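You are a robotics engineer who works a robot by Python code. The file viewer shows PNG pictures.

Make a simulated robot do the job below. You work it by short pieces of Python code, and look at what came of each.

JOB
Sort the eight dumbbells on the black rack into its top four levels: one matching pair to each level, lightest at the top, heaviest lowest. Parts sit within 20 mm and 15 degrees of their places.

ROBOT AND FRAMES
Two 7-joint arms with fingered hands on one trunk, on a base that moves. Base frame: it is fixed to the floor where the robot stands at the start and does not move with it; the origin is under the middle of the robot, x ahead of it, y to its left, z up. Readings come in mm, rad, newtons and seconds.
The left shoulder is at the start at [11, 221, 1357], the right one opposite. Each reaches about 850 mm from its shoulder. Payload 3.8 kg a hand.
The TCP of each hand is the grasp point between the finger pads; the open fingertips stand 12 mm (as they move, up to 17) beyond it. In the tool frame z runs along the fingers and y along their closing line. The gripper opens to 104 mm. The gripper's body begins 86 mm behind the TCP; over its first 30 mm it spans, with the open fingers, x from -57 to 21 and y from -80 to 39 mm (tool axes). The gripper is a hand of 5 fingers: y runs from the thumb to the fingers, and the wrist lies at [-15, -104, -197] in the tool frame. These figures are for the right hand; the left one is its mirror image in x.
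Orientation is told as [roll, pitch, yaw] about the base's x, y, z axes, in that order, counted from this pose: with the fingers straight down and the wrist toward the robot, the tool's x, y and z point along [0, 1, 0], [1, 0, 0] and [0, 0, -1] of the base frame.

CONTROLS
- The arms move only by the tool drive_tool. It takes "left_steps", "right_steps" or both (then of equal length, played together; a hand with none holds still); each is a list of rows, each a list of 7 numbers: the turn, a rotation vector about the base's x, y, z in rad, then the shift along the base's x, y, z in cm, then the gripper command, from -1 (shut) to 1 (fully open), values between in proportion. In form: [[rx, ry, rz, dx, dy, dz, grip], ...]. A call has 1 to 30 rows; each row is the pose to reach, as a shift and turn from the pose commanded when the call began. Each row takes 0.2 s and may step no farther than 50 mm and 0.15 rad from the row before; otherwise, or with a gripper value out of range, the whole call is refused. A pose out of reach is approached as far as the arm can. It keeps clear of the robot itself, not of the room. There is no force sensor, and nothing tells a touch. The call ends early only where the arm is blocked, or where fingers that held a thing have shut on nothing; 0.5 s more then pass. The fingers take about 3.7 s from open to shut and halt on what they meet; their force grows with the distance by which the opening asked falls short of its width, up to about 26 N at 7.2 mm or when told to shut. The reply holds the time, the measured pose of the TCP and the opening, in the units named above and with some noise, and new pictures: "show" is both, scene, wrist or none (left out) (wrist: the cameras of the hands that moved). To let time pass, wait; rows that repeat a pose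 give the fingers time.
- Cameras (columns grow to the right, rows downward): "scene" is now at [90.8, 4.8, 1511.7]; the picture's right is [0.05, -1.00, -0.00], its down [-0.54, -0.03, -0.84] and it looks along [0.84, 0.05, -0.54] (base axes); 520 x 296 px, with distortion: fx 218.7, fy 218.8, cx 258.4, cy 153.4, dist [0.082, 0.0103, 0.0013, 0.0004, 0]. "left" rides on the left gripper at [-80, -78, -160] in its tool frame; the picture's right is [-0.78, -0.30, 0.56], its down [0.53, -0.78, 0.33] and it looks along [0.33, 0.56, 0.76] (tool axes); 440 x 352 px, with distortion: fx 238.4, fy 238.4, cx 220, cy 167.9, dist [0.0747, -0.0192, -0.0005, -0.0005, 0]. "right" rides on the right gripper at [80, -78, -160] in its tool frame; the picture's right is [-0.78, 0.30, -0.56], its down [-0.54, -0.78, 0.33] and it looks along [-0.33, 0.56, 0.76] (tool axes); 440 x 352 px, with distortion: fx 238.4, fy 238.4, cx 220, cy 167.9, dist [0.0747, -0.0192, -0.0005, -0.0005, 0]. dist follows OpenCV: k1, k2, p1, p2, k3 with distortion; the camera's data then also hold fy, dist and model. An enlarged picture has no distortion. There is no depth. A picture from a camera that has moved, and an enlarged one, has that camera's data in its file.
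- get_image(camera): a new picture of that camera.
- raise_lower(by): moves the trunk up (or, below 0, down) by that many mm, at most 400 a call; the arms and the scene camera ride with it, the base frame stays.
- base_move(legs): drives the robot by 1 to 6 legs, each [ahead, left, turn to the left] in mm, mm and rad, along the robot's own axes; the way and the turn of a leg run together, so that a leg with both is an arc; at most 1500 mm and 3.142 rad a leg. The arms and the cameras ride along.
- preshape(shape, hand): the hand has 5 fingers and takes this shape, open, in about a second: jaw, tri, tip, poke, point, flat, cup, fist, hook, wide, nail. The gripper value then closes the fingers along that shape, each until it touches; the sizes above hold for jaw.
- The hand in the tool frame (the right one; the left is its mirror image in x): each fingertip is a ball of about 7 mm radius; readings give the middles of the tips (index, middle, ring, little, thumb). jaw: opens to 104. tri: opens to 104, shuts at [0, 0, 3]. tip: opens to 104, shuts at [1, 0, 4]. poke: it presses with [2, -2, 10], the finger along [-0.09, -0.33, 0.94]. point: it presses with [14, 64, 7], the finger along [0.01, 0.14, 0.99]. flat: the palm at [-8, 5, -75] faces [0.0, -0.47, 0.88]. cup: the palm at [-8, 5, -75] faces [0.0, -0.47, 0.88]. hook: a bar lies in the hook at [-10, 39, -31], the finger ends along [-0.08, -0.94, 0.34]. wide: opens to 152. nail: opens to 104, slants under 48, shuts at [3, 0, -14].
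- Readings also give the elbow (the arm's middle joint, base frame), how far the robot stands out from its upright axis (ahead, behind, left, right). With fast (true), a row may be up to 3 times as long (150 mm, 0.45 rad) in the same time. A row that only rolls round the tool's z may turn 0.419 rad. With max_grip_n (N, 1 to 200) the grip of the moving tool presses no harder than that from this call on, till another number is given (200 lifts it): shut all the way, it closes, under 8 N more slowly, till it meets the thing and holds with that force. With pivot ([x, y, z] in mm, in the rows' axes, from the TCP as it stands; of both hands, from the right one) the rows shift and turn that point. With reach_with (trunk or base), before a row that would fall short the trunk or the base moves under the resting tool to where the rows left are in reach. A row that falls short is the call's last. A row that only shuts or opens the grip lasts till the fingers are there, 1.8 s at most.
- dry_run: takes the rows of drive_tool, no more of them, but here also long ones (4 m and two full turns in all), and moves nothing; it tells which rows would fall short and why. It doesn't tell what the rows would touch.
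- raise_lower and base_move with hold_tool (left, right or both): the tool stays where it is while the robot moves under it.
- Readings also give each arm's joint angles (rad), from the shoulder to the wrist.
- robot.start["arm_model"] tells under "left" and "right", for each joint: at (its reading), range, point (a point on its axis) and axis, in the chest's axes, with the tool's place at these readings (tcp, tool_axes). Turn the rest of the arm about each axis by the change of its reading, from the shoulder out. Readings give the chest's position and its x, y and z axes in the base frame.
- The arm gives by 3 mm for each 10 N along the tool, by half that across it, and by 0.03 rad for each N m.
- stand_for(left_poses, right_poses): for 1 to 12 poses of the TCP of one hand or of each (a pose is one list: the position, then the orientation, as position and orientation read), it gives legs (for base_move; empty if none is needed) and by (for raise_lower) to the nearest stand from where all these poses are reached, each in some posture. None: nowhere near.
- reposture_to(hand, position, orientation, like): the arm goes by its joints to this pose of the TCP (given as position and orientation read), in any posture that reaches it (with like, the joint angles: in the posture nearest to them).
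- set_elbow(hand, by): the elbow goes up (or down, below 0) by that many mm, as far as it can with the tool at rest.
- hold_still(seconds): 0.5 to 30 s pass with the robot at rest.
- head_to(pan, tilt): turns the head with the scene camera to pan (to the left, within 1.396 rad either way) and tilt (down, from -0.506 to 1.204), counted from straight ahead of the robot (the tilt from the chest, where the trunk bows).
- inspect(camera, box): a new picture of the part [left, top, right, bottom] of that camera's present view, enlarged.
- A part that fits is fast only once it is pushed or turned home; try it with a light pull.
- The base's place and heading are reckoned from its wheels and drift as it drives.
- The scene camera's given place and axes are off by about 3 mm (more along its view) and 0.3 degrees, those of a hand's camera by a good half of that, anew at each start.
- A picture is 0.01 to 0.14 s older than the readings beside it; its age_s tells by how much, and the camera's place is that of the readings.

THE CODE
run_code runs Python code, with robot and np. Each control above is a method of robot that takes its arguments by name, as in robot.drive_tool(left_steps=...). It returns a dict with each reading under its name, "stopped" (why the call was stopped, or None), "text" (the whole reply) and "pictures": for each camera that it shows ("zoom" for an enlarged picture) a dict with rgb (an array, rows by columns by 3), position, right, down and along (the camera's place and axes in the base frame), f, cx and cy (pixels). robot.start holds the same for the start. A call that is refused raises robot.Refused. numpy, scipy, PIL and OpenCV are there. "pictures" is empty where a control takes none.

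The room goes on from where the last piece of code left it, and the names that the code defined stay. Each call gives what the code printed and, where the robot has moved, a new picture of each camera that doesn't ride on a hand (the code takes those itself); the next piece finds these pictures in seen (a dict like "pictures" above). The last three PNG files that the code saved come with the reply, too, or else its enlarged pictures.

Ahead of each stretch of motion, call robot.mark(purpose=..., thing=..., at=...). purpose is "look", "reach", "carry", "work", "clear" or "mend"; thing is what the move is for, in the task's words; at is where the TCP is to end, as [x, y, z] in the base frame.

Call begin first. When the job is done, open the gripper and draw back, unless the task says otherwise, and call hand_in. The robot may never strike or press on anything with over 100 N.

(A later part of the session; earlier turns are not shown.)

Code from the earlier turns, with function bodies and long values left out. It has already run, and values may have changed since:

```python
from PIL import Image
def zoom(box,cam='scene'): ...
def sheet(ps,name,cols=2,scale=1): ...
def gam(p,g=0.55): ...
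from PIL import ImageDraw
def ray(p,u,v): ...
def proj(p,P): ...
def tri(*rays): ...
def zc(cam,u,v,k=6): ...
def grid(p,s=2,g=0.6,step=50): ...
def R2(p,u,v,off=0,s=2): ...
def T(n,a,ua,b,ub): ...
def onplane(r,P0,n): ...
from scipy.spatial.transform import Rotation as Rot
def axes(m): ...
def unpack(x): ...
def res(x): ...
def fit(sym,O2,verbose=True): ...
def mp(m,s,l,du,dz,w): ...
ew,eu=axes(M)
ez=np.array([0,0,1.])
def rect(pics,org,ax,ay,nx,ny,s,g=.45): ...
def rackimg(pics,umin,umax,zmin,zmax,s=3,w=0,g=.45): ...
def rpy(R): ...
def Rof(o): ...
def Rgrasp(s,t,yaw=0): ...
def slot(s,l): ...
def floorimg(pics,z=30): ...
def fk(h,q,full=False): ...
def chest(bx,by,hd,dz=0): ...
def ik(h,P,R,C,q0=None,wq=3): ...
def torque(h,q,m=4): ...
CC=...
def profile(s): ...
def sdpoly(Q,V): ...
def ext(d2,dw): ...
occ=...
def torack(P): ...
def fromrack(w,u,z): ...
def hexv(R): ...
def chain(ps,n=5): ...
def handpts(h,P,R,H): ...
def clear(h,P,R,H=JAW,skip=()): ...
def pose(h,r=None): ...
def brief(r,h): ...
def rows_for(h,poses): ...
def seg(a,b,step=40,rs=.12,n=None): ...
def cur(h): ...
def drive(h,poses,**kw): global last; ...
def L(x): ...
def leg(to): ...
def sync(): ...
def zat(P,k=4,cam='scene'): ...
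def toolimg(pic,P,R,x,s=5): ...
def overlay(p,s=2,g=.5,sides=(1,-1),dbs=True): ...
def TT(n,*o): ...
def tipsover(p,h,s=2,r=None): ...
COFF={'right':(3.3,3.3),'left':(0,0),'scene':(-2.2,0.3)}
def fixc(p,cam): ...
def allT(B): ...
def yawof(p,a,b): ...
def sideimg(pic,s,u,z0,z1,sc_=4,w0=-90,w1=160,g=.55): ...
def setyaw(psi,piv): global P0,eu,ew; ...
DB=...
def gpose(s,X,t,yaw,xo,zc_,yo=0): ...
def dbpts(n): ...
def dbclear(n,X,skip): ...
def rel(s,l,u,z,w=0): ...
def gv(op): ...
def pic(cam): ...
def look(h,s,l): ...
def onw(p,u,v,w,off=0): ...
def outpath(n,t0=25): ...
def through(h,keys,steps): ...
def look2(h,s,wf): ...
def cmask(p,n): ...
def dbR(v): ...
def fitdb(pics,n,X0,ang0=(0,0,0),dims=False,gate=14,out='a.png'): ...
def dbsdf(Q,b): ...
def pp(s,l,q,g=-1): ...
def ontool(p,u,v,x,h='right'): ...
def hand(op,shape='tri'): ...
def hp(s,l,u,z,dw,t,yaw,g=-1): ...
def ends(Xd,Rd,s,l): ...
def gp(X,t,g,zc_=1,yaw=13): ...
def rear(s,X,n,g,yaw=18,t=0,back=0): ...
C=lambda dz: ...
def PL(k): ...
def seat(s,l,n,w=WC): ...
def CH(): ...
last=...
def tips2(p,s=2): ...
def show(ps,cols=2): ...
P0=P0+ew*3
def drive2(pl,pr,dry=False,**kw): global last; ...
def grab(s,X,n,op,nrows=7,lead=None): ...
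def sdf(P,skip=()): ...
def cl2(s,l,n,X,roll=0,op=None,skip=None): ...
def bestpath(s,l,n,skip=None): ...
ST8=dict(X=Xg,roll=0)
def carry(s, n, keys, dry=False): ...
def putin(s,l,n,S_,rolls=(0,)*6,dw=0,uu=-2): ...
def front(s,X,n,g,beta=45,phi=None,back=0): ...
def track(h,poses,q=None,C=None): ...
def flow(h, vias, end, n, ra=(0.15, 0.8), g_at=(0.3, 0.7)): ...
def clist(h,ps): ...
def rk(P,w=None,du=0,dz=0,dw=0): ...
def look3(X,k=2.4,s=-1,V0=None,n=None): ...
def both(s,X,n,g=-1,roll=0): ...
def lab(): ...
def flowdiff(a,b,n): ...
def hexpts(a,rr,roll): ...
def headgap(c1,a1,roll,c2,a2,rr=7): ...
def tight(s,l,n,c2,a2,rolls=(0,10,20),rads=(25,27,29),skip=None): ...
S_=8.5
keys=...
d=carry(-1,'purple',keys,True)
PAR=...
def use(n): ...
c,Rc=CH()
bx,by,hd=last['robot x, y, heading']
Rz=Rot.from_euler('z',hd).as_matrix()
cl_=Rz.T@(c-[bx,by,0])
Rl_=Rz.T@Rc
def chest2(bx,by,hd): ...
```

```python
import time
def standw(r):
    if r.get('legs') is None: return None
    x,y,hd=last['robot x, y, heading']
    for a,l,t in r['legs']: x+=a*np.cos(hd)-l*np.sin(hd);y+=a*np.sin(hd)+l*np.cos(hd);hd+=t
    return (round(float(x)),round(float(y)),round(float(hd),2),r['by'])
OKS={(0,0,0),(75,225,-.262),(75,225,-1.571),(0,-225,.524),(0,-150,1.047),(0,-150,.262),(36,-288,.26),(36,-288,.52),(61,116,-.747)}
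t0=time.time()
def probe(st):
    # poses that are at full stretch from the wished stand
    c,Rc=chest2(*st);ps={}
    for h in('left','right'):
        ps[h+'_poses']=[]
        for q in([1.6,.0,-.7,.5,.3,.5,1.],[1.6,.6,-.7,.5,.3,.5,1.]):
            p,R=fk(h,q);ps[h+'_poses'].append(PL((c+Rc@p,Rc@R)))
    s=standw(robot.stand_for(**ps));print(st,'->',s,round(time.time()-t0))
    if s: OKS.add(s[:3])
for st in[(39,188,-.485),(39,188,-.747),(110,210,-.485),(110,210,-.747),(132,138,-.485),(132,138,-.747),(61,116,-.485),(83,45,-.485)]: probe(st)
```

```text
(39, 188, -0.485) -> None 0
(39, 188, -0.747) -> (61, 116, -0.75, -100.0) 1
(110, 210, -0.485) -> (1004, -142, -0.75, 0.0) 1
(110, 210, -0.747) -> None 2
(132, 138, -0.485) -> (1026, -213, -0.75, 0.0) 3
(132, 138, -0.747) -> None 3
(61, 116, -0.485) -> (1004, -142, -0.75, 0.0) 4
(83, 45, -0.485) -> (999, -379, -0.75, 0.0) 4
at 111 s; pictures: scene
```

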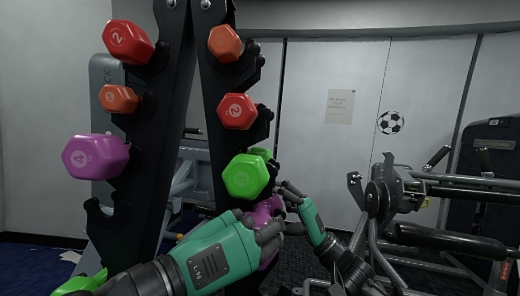

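```python
def probe(st,el=1.0):
    c,Rc=chest2(*st);ps={}
    for h in('left','right'):
        ps[h+'_poses']=[]
        for q in([1.2,.2,-.7,el,.3,.5,1.],[1.2,.9,-.7,el,.3,.5,1.]):
            p,R=fk(h,q);ps[h+'_poses'].append(PL((c+Rc@p,Rc@R)))
    s=standw(robot.stand_for(**ps));print(st,el,'->',s)
    if s and s[0]<400: OKS.add(s[:3])
for st in[(39,188,-.485),(39,188,-.747),(110,210,-.485),(110,210,-.747),(132,138,-.485),(132,138,-.747),(61,116,-.485),(83,45,-.485),(88,282,-.223),(110,210,-.223),(88,282,-1.0),(110,210,-1.0),(83,45,0.04)]:
    for el in(.9,1.2): probe(st,el)
def box(x0,x1,y0,y1): return chain([(x0,y0),(x1,y0),(x1,y1),(x0,y1),(x0,y0)],30)
OB=np.vstack([box(333,425,-50,58),box(346,430,-225,-130),box(344,425,288,393),box(452,690,182,232),box(378,600,-383,-332),box(305,370,-555,-462),box(262,350,485,585)])
im=Image.new('RGB',(900,900),'white');d=ImageDraw.Draw(im)
for g_ in range(-400,401,50): d.line([(450+g_,0),(450+g_,900)],fill=(220,220,220));d.line([(0,450+g_),(900,450+g_)],fill=(220,220,220));d.text((452+g_,2),str(-g_),fill='black');d.text((2,450+g_),str(-g_),fill='black')
def inb(st): return Rot.from_euler('z',-st[2]).apply(np.c_[OB-st[:2],np.zeros(len(OB))])[:,:2]
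for st in OKS:
    for x_,y_ in inb(st):
        for sg in(1,-1): d.point((450-sg*y_,450-x_),fill='black')
for x_,y_ in inb((75,160,-.6)): d.ellipse((449-y_,449-x_,451-y_,451-x_),fill='red')
im.save('foot.png');print(OKS)
```

```text
(39, 188, -0.485) 0.9 -> (61, 116, -0.22, -100.0)
(39, 188, -0.485) 1.2 -> (61, 116, -0.22, -100.0)
(39, 188, -0.747) 0.9 -> (61, 116, -0.75, 0.0)
(39, 188, -0.747) 1.2 -> (34, -49, -0.22, -100.0)
(110, 210, -0.485) 0.9 -> None
(110, 210, -0.485) 1.2 -> None
(110, 210, -0.747) 0.9 -> None
(110, 210, -0.747) 1.2 -> (61, 116, -0.75, 0.0)
(132, 138, -0.485) 0.9 -> None
(132, 138, -0.485) 1.2 -> (1004, -142, -0.75, 0.0)
(132, 138, -0.747) 0.9 -> None
(132, 138, -0.747) 1.2 -> None
(61, 116, -0.485) 0.9 -> (61, 116, -0.22, -100.0)
(61, 116, -0.485) 1.2 -> (61, 116, -0.22, -100.0)
(83, 45, -0.485) 0.9 -> None
(83, 45, -0.485) 1.2 -> None
(88, 282, -0.223) 0.9 -> None
(88, 282, -0.223) 1.2 -> (17, 259, -0.22, -100.0)
(110, 210, -0.223) 0.9 -> None
(110, 210, -0.223) 1.2 -> (39, 188, -0.22, -100.0)
(88, 282, -1.0) 0.9 -> (34, -49, -1.27, -100.0)
(88, 282, -1.0) 1.2 -> (61, 116, -0.75, -100.0)
(110, 210, -1.0) 0.9 -> (61, 116, -0.75, -100.0)
(110, 210, -1.0) 1.2 -> (34, -49, -1.27, -100.0)
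(83, 45, 0.04) 0.9 -> None
(83, 45, 0.04) 1.2 -> (61, 116, 0.04, -100.0)
{(17, 259, -0.22), (1004, -142, -0.75), (0, -225, 0.524), (61, 116, -0.75), (36, -288, 0.52), (0, -150, 0.262), (999, -379, -0.75), (34, -49, -1.27), (36, -288, 0.26), (34, -49, -0.22), (1026, -213, -0.75), (0, 0, 0), (75, 225, -1.571), (75, 225, -0.262), (39, 188, -0.22), (61, 116, -0.22), (61, 116, -0.747), (61, 116, 0.04), (0, -150, 1.047)}
at 111 s; pictures: scene, foot.png
```

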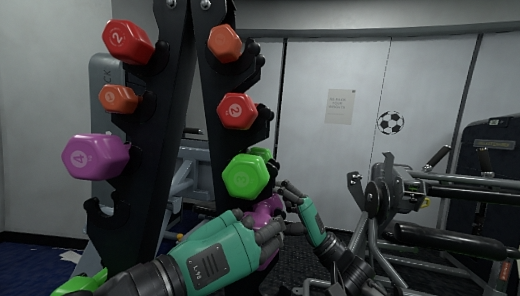

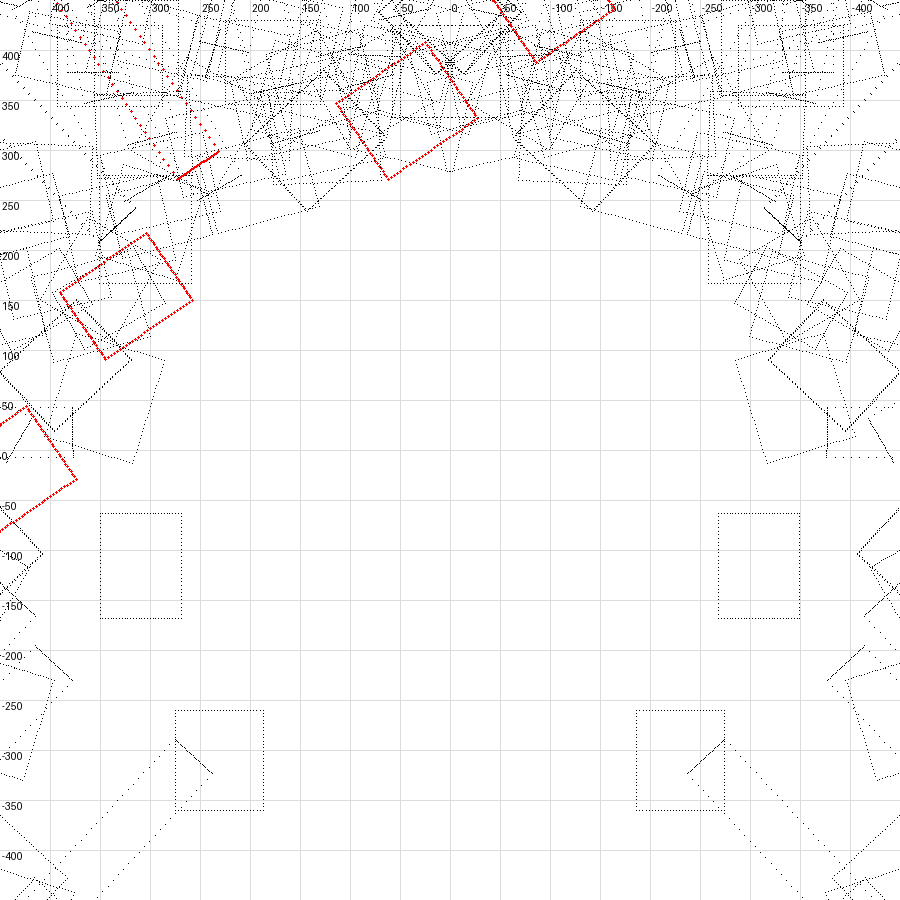

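```python
STL=(72,182,-.6);Cn=chest2(*STL);Cc=CH()
use('purple');Kp=both(1,seat(1,3,'purple'),'purple',gv(94))
tL=(rk(Kp['left'][0],-20,170),Kp['left'][1]);tR=(rk(Kp['right'][0],-150,-50),Kp['right'][1])
qL,e1=ik('left',*tL,Cn,[1.2,.9,-.7,1.5,.4,.7,1.]);qR,e2=ik('right',*tR,Cn,[1.1,.4,-.85,1.9,.6,-.4,-.6]);print(qL,e1,qR,e2)
def W_(h,q,C): p,R=fk(h,q);return C[0]+C[1]@p,C[1]@R
oL=cur('left')[:2]+(gv(96),);oR=cur('right')[:2]+(gv(96),)
pl=flow(oL,[rk(oL[0],-120)],(rk(oL[0],-165,190,20),oL[1],gv(96)),14)
pr=flow(oR,[rk(oR[0],du=-90),rk(oR[0],60,du=-135)],(rk(oR[0],-110,-135,20),oR[1],gv(96)),14)
print(clist('left',pl),clist('right',pr));print(drive2(pl,pr,True)[:200])
ql1=track('left',pl)[-1][0];qr1=track('right',pr)[-1][0];print(ql1,qr1)
H=hand(96)
for a in np.linspace(0,1,9):
    print(round(a,2),*[(W_(h,q0+(q1-q0)*a,Cc)[0].round(),clear(h,*W_(h,q0+(q1-q0)*a,Cc),H)[0]) for h,q0,q1 in(('left',ql1,qL),('right',qr1,qR))])
lg=leg(STL);print(lg)
def along(lg,a):
    x,y,hd=last['robot x, y, heading'];th=lg[2]*a+1e-9;d=np.array([[np.sin(th),np.cos(th)-1],[1-np.cos(th),np.sin(th)]])/th@np.array(lg[:2])*a
    d=Rot.from_euler('z',hd).apply([*d,0]);return (x+d[0],y+d[1],hd+th)
for a in np.linspace(0,1,9):
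    st=along(lg,a);C_=chest2(*st);print(np.round(st,2),'floor',round(np.linalg.norm(OB-st[:2],axis=1).min()),[clear(h,*W_(h,q,C_),H)[0] for h,q in(('left',qL),('right',qR))])
```

```text
[ 0.08  1.01  0.63  1.93 -0.06  0.68  1.67] 0.21922835058715553 [ 1.32  0.48 -0.7   2.27  0.78 -0.72 -0.48] 0.03635230141622214
[8.4, 10.1, 15.5, 27.0, 35.6, 45.9, 54.6, 65.2, 79.7, 94.9, 108.4, 119.5, 126.1, 125.4] [8.3, 11.0, 20.6, 39.2, 55.6, 69.8, 83.5, 87.0, 89.2, 98.6, 97.8, 99.5, 102.4, 105.8]
every row is in reach
left fingertips at the last pose, as now bent (base frame): [[488.0, -87.0, 1096.0], [492.0, -80.0, 1111.0], [436.0, -17.0, 1113.0], [433.0, -9.0, 1124.0], [499.0, -11.0, 1058.0]
[ 1.74  1.44 -1.43  2.28  0.53  0.28  0.04] [ 0.58  2.09 -0.86  2.41  1.34  1.35  0.24]
0.0 (array([ 492.,  -47., 1084.]), 125.4) (array([ 497., -382., 1083.]), 105.8)
0.12 (array([ 492.,  -57., 1109.]), 112.0) (array([ 507., -339., 1069.]), 75.2)
0.25 (array([ 490.,  -59., 1135.]), 102.9) (array([ 512., -293., 1062.]), 41.5)
0.38 (array([ 485.,  -47., 1159.]), 97.3) (array([ 514., -246., 1065.]), 28.3)
0.5 (array([ 478.,  -21., 1179.]), 97.7) (array([ 512., -200., 1075.]), 27.1)
0.62 (array([ 469.,   19., 1192.]), 110.5) (array([ 506., -158., 1094.]), 41.6)
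0.75 (array([ 454.,   70., 1196.]), 135.8) (array([ 495., -120., 1119.]), 67.4)
0.88 (array([ 431.,  129., 1192.]), 179.8) (array([ 479.,  -88., 1150.]), 93.6)
1.0 (array([ 398.,  190., 1181.]), 239.8) (array([ 456.,  -64., 1182.]), 122.8)
[-27.815723465082957, 485.8894036244384, -0.8999999999999999]
[  28.4 -286.4    0.3] floor 323 [239.8, 122.8]
[  10.38 -228.33    0.19] floor 336 [221.4, 124.6]
[  -1.01 -168.6     0.08] floor 347 [203.6, 121.0]
[  -5.63 -107.97   -0.04] floor 344 [186.6, 117.2]
[ -3.4  -47.21  -0.15] floor 336 [171.0, 113.1]
[ 5.63 12.92 -0.26] floor 327 [157.4, 106.5]
[21.35 71.65 -0.37] floor 312 [146.4, 94.0]
[ 43.57 128.25  -0.49] floor 298 [124.4, 81.1]
[ 72.  182.   -0.6] floor 289 [105.8, 67.7]
at 111 s; pictures: scene
```

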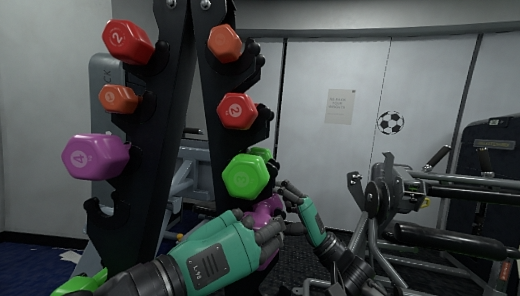

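```python
tL=(rk(Kp['left'][0],50,150),Kp['left'][1])
def tocur(t): return (Cc[0]+Cc[1]@Cn[1].T@(t[0]-Cn[0]),Cc[1]@Cn[1].T@t[1],gv(96))
eL,eR=tocur(tL),tocur(tR);print(torack(eL[0]),torack(eR[0]))
pl=flow(oL,[rk(oL[0],-120),rk(oL[0],-140,250,40)],eL,26,ra=(.2,.95))
pr=flow(oR,[rk(oR[0],du=-95),rk(oR[0],40,du=-125),rk(oR[0],-135,du=-110,dz=20),rk(oR[0],-160,du=60,dz=70)],eR,26,ra=(.25,.85))
print(clist('left',pl),clist('right',pr));print(drive2(pl,pr,True)[:300])
print([round(float(np.min(np.linalg.norm(handpts('left',*a[:2],H)[:,None]-handpts('right',*b[:2],H)[None],axis=2)-H[:,3][:,None]-H[:,3][None]))) for a,b in zip(pl,pr)])
for (a,_),(b_,_) in list(zip(track('left',pl),track('right',pr)))[1::3]: print(a,b_)
def inC(t,C_): return C_[0]+C_[1]@Cn[1].T@(t[0]-Cn[0]),C_[1]@Cn[1].T@t[1]
print([[clear(h,*inC(t,chest2(*along(lg,a))),H)[0] for h,t in(('left',tL),('right',tR))] for a in np.linspace(0,1,9)])
print(max(np.linalg.norm(a[0]-b[0]) for ps in(pl,pr) for a,b in zip(ps[1:],ps[:-1])),max(Rot.from_matrix(a[1]@b[1].T).magnitude() for ps in(pl,pr) for a,b in zip(ps[1:],ps[:-1])))
```

```text
[[-234.73  305.04 1181.29]] [[-198.23   20.73 1182.2 ]]
[8.5, 10.2, 14.5, 22.8, 29.9, 33.8, 41.1, 46.1, 56.7, 72.7, 89.8, 104.3, 83.0, 71.3, 73.0, 82.6, 93.1, 107.3, 123.1, 138.6, 153.7, 167.8, 180.5, 192.1, 202.2, 210.8] [8.3, 10.7, 16.9, 28.1, 43.4, 53.5, 61.7, 71.2, 74.5, 76.1, 79.7, 82.0, 81.8, 68.5, 51.2, 43.3, 45.7, 49.2, 58.9, 74.0, 82.8, 90.0, 98.5, 107.0, 115.0, 122.8]
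right hand would fall short: row 15, 16 (row 15: joint 4 at its end (1 is at the shoulder); short by 12.0 mm and 0.017 rad; another posture of the arm reaches the last pose; with reach_with the robot looks for a place from which the rows are in reach)
left fingertips at the last pose, as now bent (b
[113, 125, 138, 155, 180, 205, 208, 204, 203, 206, 216, 234, 251, 257, 254, 249, 244, 239, 235, 233, 232, 231, 232, 233, 233, 231]
[ 1.08  0.48 -0.86  2.16  0.6  -0.43 -0.61] [ 0.96  0.93 -0.62  1.49  0.4   0.71  0.89]
[ 1.    0.56 -0.8   2.3   0.59 -0.47 -0.58] [ 0.88  1.04 -0.57  1.51  0.44  0.78  0.93]
[ 0.96  0.81 -0.72  2.33  0.8  -0.23 -0.52] [ 0.58  1.3  -0.41  1.72  0.63  0.87  0.75]
[ 1.2   1.18 -0.94  2.24  0.89  0.2  -0.22] [ 0.54  1.84 -0.63  2.11  1.09  1.1   0.23]
[ 1.32  1.37 -1.05  2.08  0.75  0.5   0.22] [ 0.68  2.07 -0.71  2.46  1.22  1.04 -0.09]
[ 1.34  1.48 -1.06  1.92  0.72  0.7   0.52] [ 0.83  1.44 -0.48  2.46  0.99  0.25 -0.12]
[ 1.35  1.54 -1.06  1.8   0.75  0.83  0.75] [ 1.19  0.98 -0.67  2.43  0.84 -0.3  -0.24]
[ 1.35  1.56 -1.06  1.71  0.8   0.88  0.92] [ 1.41  0.76 -0.8   2.34  0.79 -0.52 -0.3 ]
[ 1.36  1.57 -1.05  1.65  0.82  0.91  1.03] [ 1.47  0.61 -0.84  2.27  0.72 -0.6  -0.28]
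[[210.7, 122.8], [193.9, 124.6], [178.6, 121.0], [165.3, 117.2], [154.0, 113.1], [132.4, 106.5], [114.4, 94.0], [101.6, 81.1], [87.1, 67.7]]
37.05959651882691 0.06822440587852374
at 111 s; pictures: scene
```

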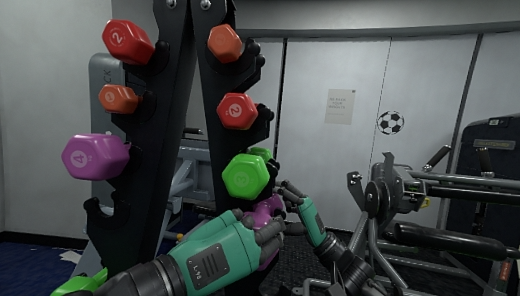

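```python
pl=flow(oL,[rk(oL[0],-120),rk(oL[0],-140,250,40)],eL,22,ra=(.2,.95))
eR=(rk(oR[0],70,-125,50),oR[1],gv(96));pr=flow(oR,[rk(oR[0],du=-95)],eR,22)
def ride(t,C_): return C_[0]+C_[1]@Cc[1].T@(t[0]-Cc[0]),C_[1]@Cc[1].T@t[1]
cr=[clear('right',*ride(eR,chest2(*along(lg,a))),H)[0] for a in np.linspace(0,1,9)]
d=drive2(pl,pr,True);print(min(clist('left',pl)),min(clist('right',pr)),cr,d[:100])
if d.startswith('every') and min(cr)>40:
    robot.mark(purpose='clear',thing='purple 4 kg dumbbell, level 4 right',at=L(eR[0]))
    drive2([oL],[oR])
    if min(last['left_opening'],last['right_opening'])>90:
        drive2(pl,pr)
        VR=[fixc(pic('right'),'right'),fixc(zat(seat(-1,3,'green')-ez*50,2.2),'scene'),fixc(zat(seat(-1,2,'red')+ez*50,2.2),'scene')]
        show([grid(VR[0])],1);show([grid(VR[2]),grid(VR[1])],1)
```

```text
8.8 5.9 [71.3, 93.5, 105.7, 121.6, 133.9, 143.1, 156.1, 172.1, 190.1] every row is in reach
left fingertips at the last pose, as now bent (base frame): [[461.0, 213.0, 12
t 112.9 stopped None pos [576.3, -251.8, 1064.9] rack [ -51.48 -147.39 1064.9 ] open 95.8 q [1.126, 0.452, -0.888, 2.073, 0.63, -0.391, -0.632]
  err [-2.03  0.4   1.  ] [ 1. -7.  2.] tips [[-8.9, 55.7, 3.7], [7.3, 55.1, 4.1], [24.9, -7.1, -54.9], [37.1, -9.0, -62.4], [0.1, -55.5, 3.0]]
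t 112.9 stopped None pos [732.6, -281.4, 1066.7] rack [ 107.49 -153.3  1066.7 ] open 95.4 q [0.986, 0.873, -0.639, 1.48, 0.382, 0.667, 0.869]
  err [-3.58  0.02  3.7 ] [ 1. -3. -6.] tips [[7.4, 50.5, 5.3], [-8.5, 54.7, 3.5], [-24.8, -7.0, -55.1], [-36.9, -7.6, -61.8], [-0.3, -56.4, 2.1]]
t 118.5 stopped None pos [462.1, 222.2, 1181.5] rack [-235.23  304.22 1181.5 ] open 95.8 q [1.422, 1.564, -1.114, 1.649, 0.815, 0.899, 1.03]
  err [-0.61 -0.73  0.21] [ 2. -3.  1.] tips [[-8.9, 55.7, 3.7], [7.3, 55.1, 4.1], [24.9, -7.1, -54.9], [37.1, -9.0, -62.4], [0.1, -55.5, 3.0]]
t 118.5 stopped None pos [677.4, -396.4, 1112.4] rack [  70.1  -275.26 1112.4 ] open 95.4 q [0.665, 1.325, -0.391, 1.728, 0.689, 0.785, 0.876]
  err [ 0.47  2.48 -0.6 ] [-0. -3. -3.] tips [[7.4, 50.5, 5.3], [-8.5, 54.7, 3.5], [-24.8, -7.0, -55.1], [-36.8, -8.5, -62.5], [-0.3, -56.4, 2.1]]
at 119 s; pictures: scene, v037.png, v038.png
```

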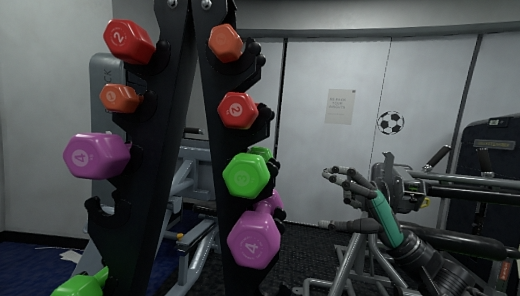

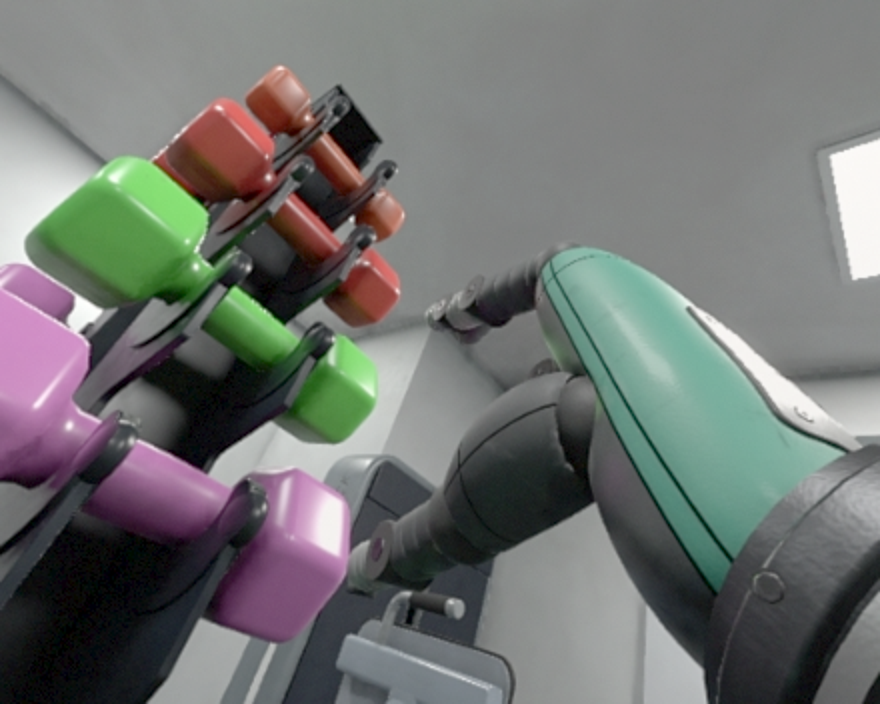

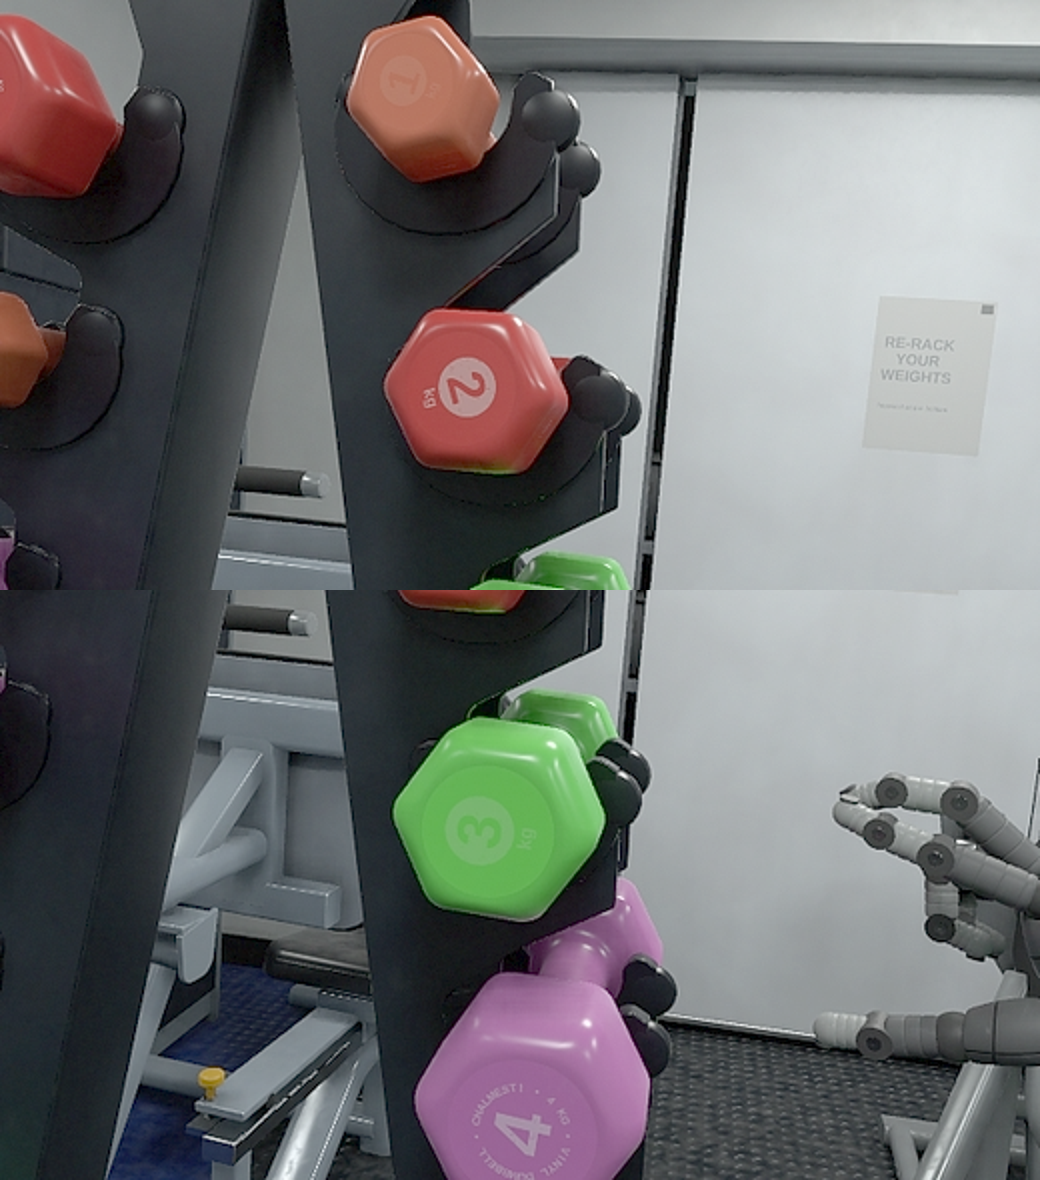

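```python
ims=[]
for i in range(8):
    r=robot.inspect(camera='scene',box=[180,15,280,72]);p=fixc(r['pictures']['zoom'],'scene');print(r.get('taken'),p['age_s'],end='; ')
    ims.append(rackimg([p],-120,-40,1340,1420,s=5,w=-44,g=.6));time.sleep(.13)
show(ims,4)
```

```text
None 0.039; None 0.039; None 0.039; None 0.039; None 0.039; None 0.039; None 0.039; None 0.039;
at 119 s; pictures: v039.png
```

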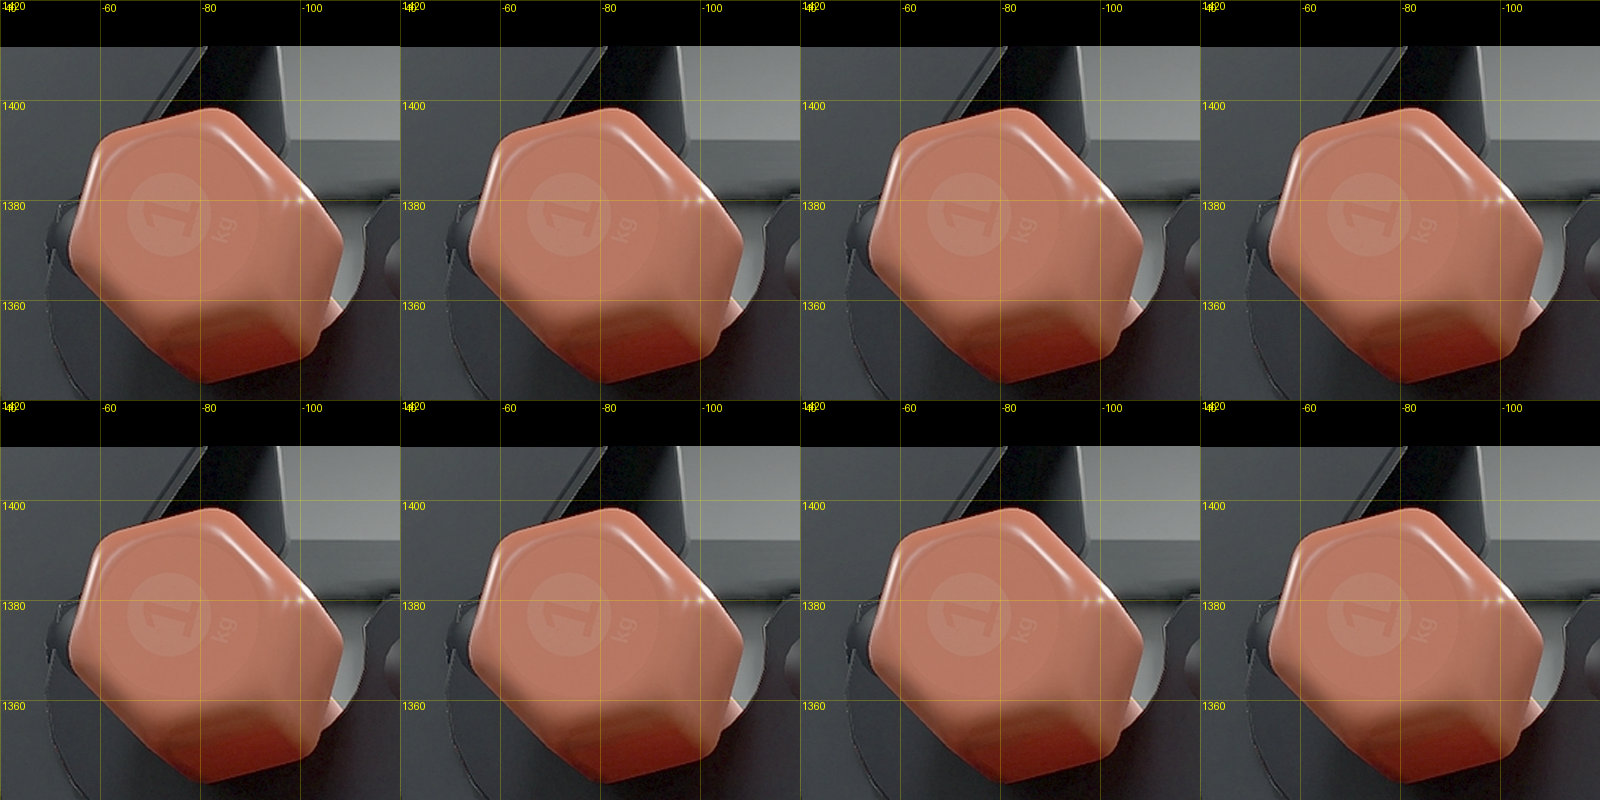

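```python
robot.mark(purpose='reach',thing='purple 4 kg dumbbell, left side level 3',at=L(Kp['left'][0]))
last=robot.base_move(legs=[leg(STL)]);print(last['stopped'],last['robot x, y, heading'])
last=robot.head_to(pan=0.25,tilt=-0.15);print(last['text']);sync()
SL=[fixc(zat(fromrack(0,110,z),3),'scene') for z in(1060,1150,1250,1350,1420)]
show([rackimg(SL,20,240,1000,1440,s=3,w=1)],1)
wl=fixc(pic('left'),'left');show([overlay(wl,sides=(1,))],1)
```

```text
stopped in leg 1: the robot was blocked (the scanner: something stands in the base's way); the commanded pose is now the measured one [62.0, 156.5, -0.573]
time: 127.3
left_position: [734.0, 157.5, 1181.7]
left_orientation: [1.982, -1.565, 2.904]
left_opening: 95.8
left_shape: tri
left_fingertips: [[-8.9, 55.7, 3.7], [7.3, 55.1, 4.1], [24.9, -7.1, -54.9], [37.1, -9.0, -62.4], [0.1, -55.5, 3.0]]
left_joint angles: [1.422, 1.564, -1.114, 1.649, 0.815, 0.899, 1.028]
left_elbow: [439.5, 531.0, 1058.0]
right_position: [395.1, -404.1, 1112.8]
right_orientation: [-1.995, -1.567, 2.24]
right_opening: 95.4
right_shape: tri
right_fingertips: [[7.4, 50.5, 5.3], [-8.5, 54.7, 3.5], [-24.8, -7.0, -55.1], [-36.8, -8.5, -62.5], [-0.3, -56.4, 2.1]]
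right_joint angles: [0.663, 1.326, -0.391, 1.728, 0.691, 0.787, 0.874]
right_elbow: [-93.3, -335.4, 993.1]
trunk travel left (down, up): [-146.0, 310.0]
robot x, y, heading: [62.0, 156.5, -0.573]
stands out: [607.0, 357.0, 576.0, 568.0]
chest position: [98.9, 138.4, 1066.9]
chest axes: [[0.8127, -0.5267, -0.2493], [0.5438, 0.8392, 0.0], [0.2092, -0.1356, 0.9684]]
head pan, tilt: [0.248, -0.152]
at 127 s; pictures: scene, v040.png, v041.png
```

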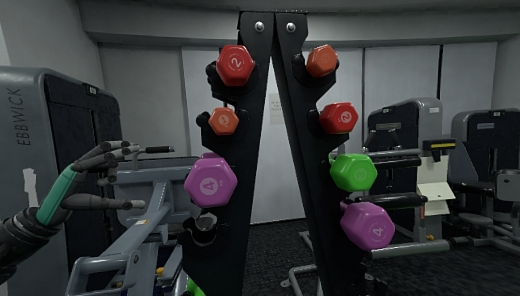

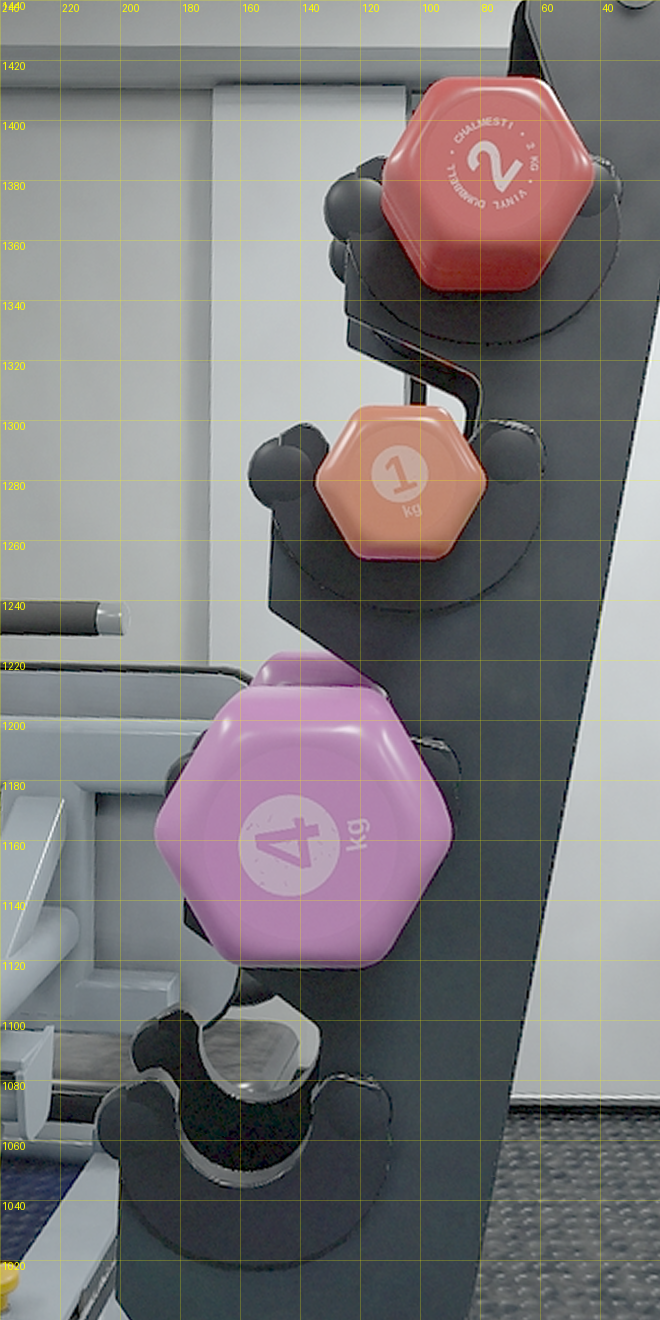

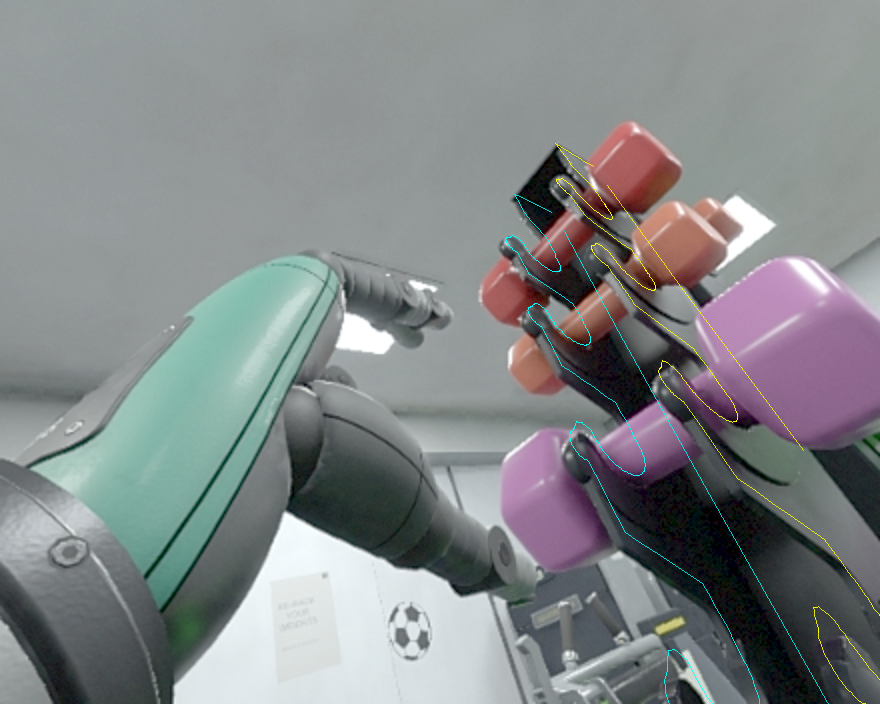

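```python
la_=fixc(zc('left',335,215,2.4),'left');lb_=fixc(zc('left',300,125,2.6),'left')
sa_=fixc(zat(fromrack(0,150,1120),3),'scene');sb_=fixc(zat(fromrack(0,120,1305),3),'scene');st_=fixc(zat(pose('left')[0],4),'scene')
show([overlay(la_,sides=(1,),g=.45),overlay(sa_,sides=(1,),g=.45)],1);show([overlay(lb_,sides=(1,),g=.45),overlay(sb_,sides=(1,),g=.45)],1);show([tips2(st_),tips2(fixc(zc('left',235,225,2),'left'))],1)
print(torack(la_['position']),torack(sa_['position']))
```

```text
[[ -82.6   407.6  1103.75]] [[-421.95  120.35 1253.04]]
at 127 s; pictures: v042.png, v043.png, v044.png
```

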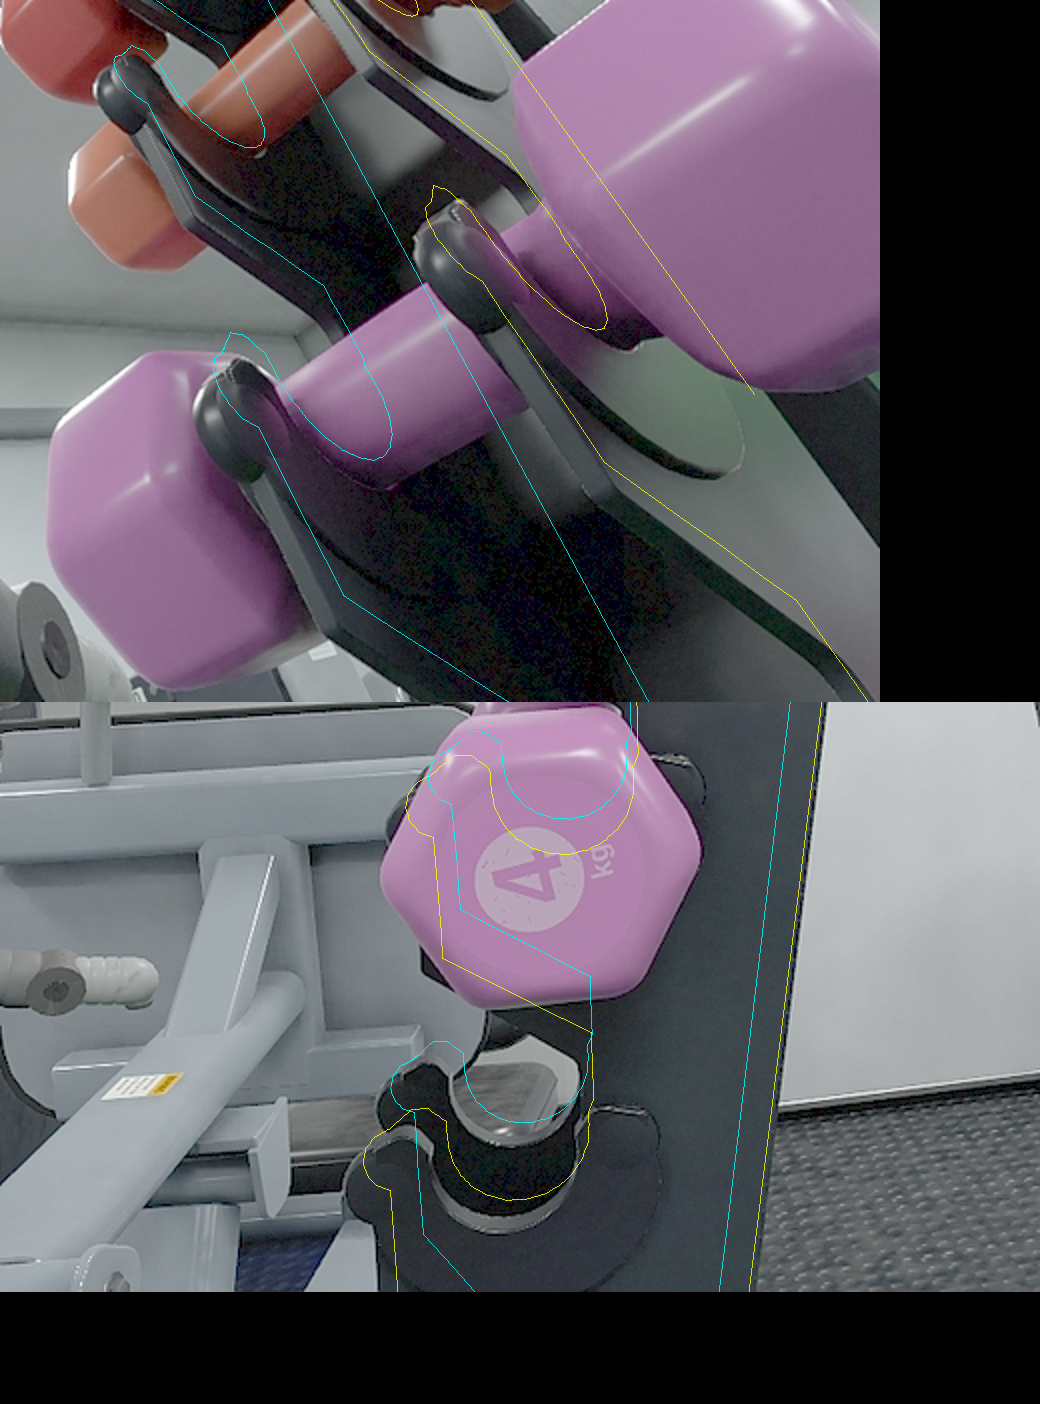

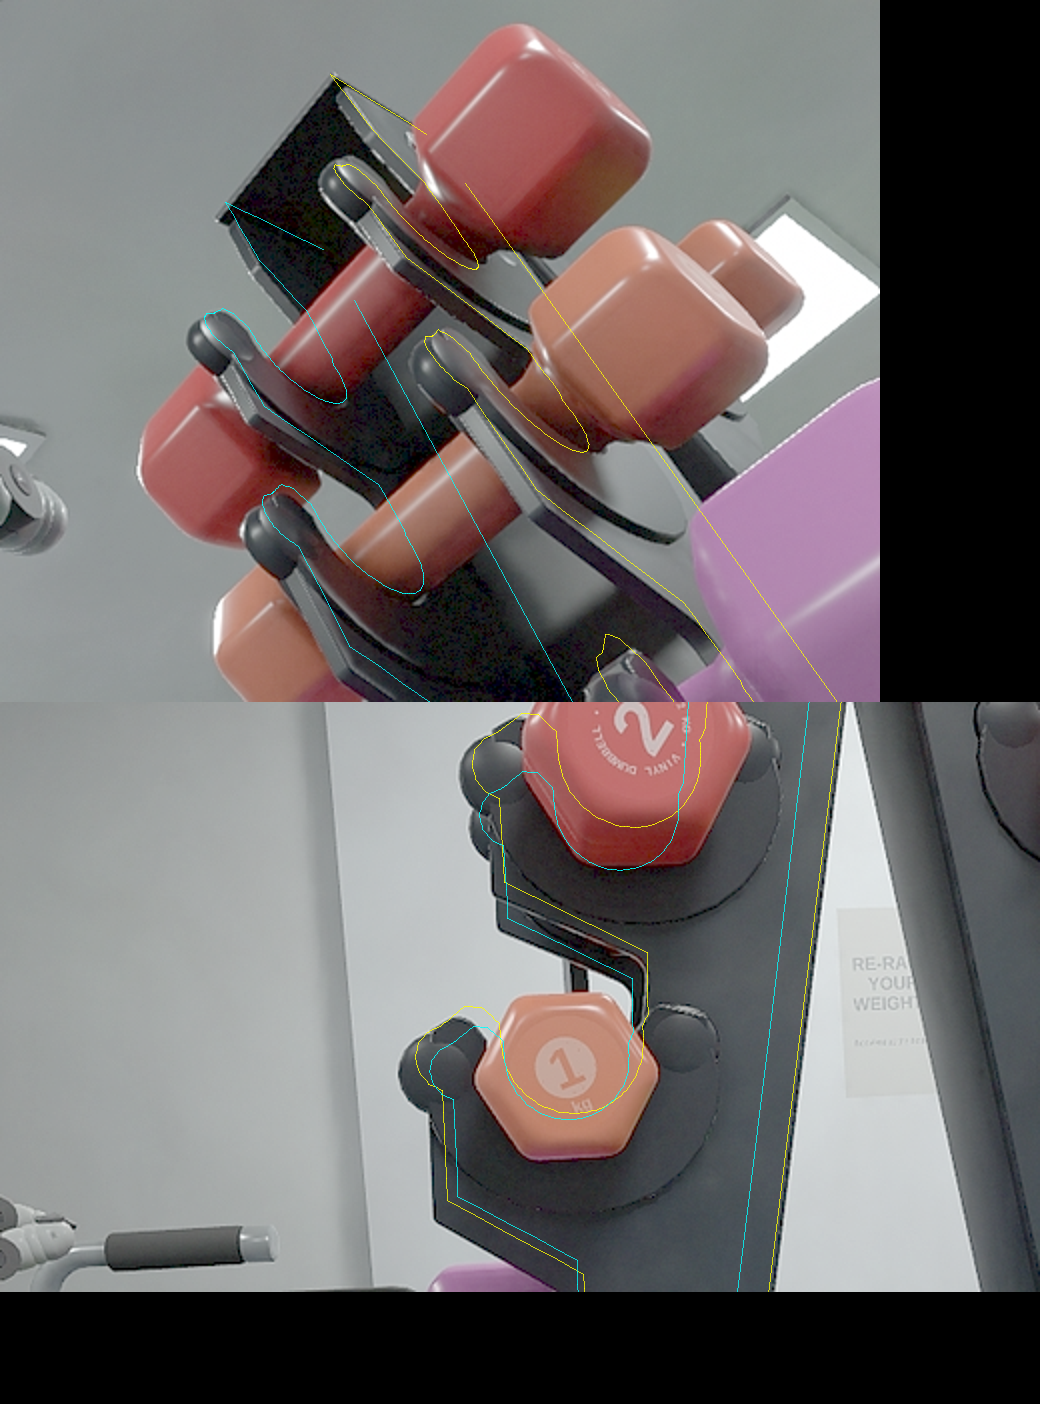

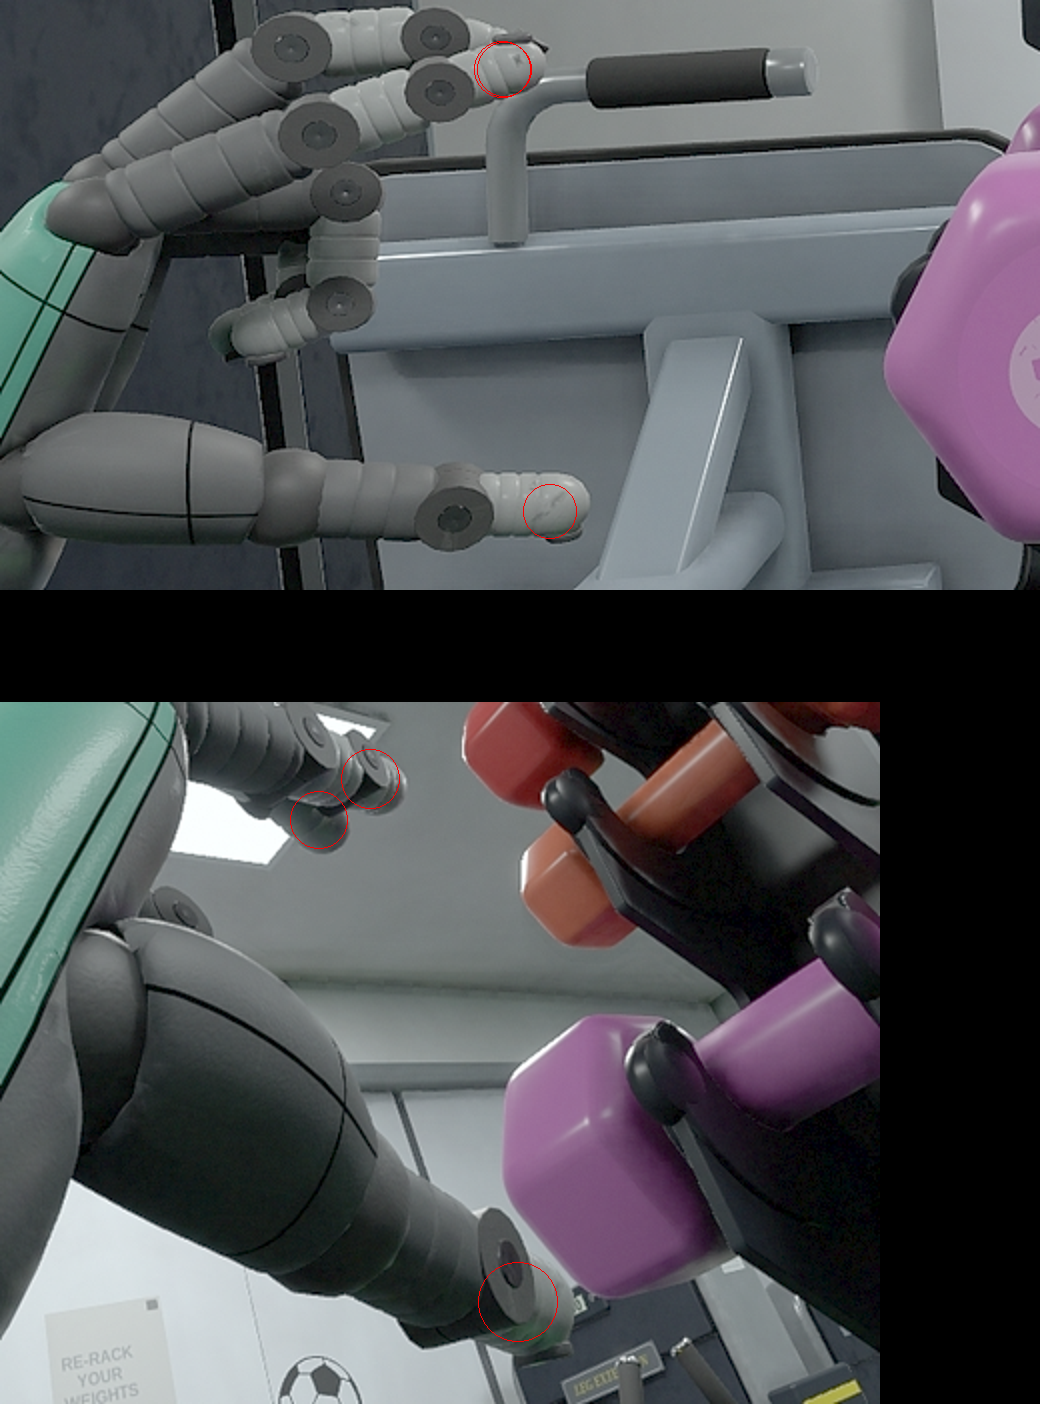

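```python
COFF['scene']=(-2.8,1.2);sa2,sb2=fixc(sa_,'scene'),fixc(sb_,'scene');SL2=[fixc(p,'scene') for p in SL];COFF['scene']=(-5,1.5)
TT('L3 c front',(sa2,423,972,702),(la_,622,493))
TT('L2 c front',(sb2,435,1220,702),(lb_,545,505))
TT('L2 c front',(sb2,435,1220,702),(la_,373,66))
TT('L1 c front',(sb2,493,896,702),(lb_,407,262))
TT('L1 c back',(sb2,497,929,702),(lb_,255,407))
TT('L2 notch',(sb2,446,1031,702),(lb_,436,336))
TT('L2 ball',(sb2,433,1074,702),(lb_,445,378))
TT('L1 ball',(sb2,494,770,702),(lb_,347,188));TT('L1 ball back',(sb2,499,828,702),(lb_,213,346))
print(yawof(sa2,(342,495),(377,411)),yawof(sb2,(460,70),(470,126)),yawof(sa2,(432,432),(453,355)))
```

```text
L3 c front [  -1.43  180.64 1130.75] [1.3 1.3]
L2 c front [  -0.91  152.72 1235.92] [0.5 0.5]
L2 c front [  -0.04  152.89 1236.1 ] [0.3 0.3]
L1 c front [  -0.51  127.38 1333.11] [0.6 0.6]
L1 c back [  61.06  128.26 1334.65] [0.6 0.6]
L2 notch [  -0.79  145.19 1293.95] [0.4 0.4]
L2 ball [   1.94  149.82 1280.68] [0.4 0.4]
L1 ball [   1.71  124.35 1371.34] [0.2 0.2]
L1 ball back [  65.48  124.37 1369.5 ] [0.2 0.2]
-0.1655013517069856 -0.15054526565546972 -0.15276582508357717
at 127 s; pictures: none, as the robot has not moved
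```

```python
P0_right=P0.copy();P0=P0-ew*3.7
Z6=[fixc(zat(fromrack(0,u,z),5),'scene') for u,z in((160,1070),(150,1120),(135,1180),(125,1240),(115,1295),(100,1350),(90,1400))]
show([rackimg(Z6,40,200,1220,1440,s=5,w=2),rackimg(Z6,80,240,1020,1240,s=5,w=2)])
show([rackimg(Z6,40,140,1320,1420,s=5,w=-54.5,g=.6),rackimg(Z6,60,160,1240,1340,s=5,w=-44.5,g=.6),rackimg(Z6,80,180,1120,1220,s=5,w=-71.5,g=.6)],3)
show([sideimg([wl,lb_],1,83,1330,1410),sideimg([wl,lb_],1,110,1240,1320),sideimg([wl,la_],1,137,1120,1230)],1)
```

```text
at 127 s; pictures: v045.png, v046.png, v047.png
```

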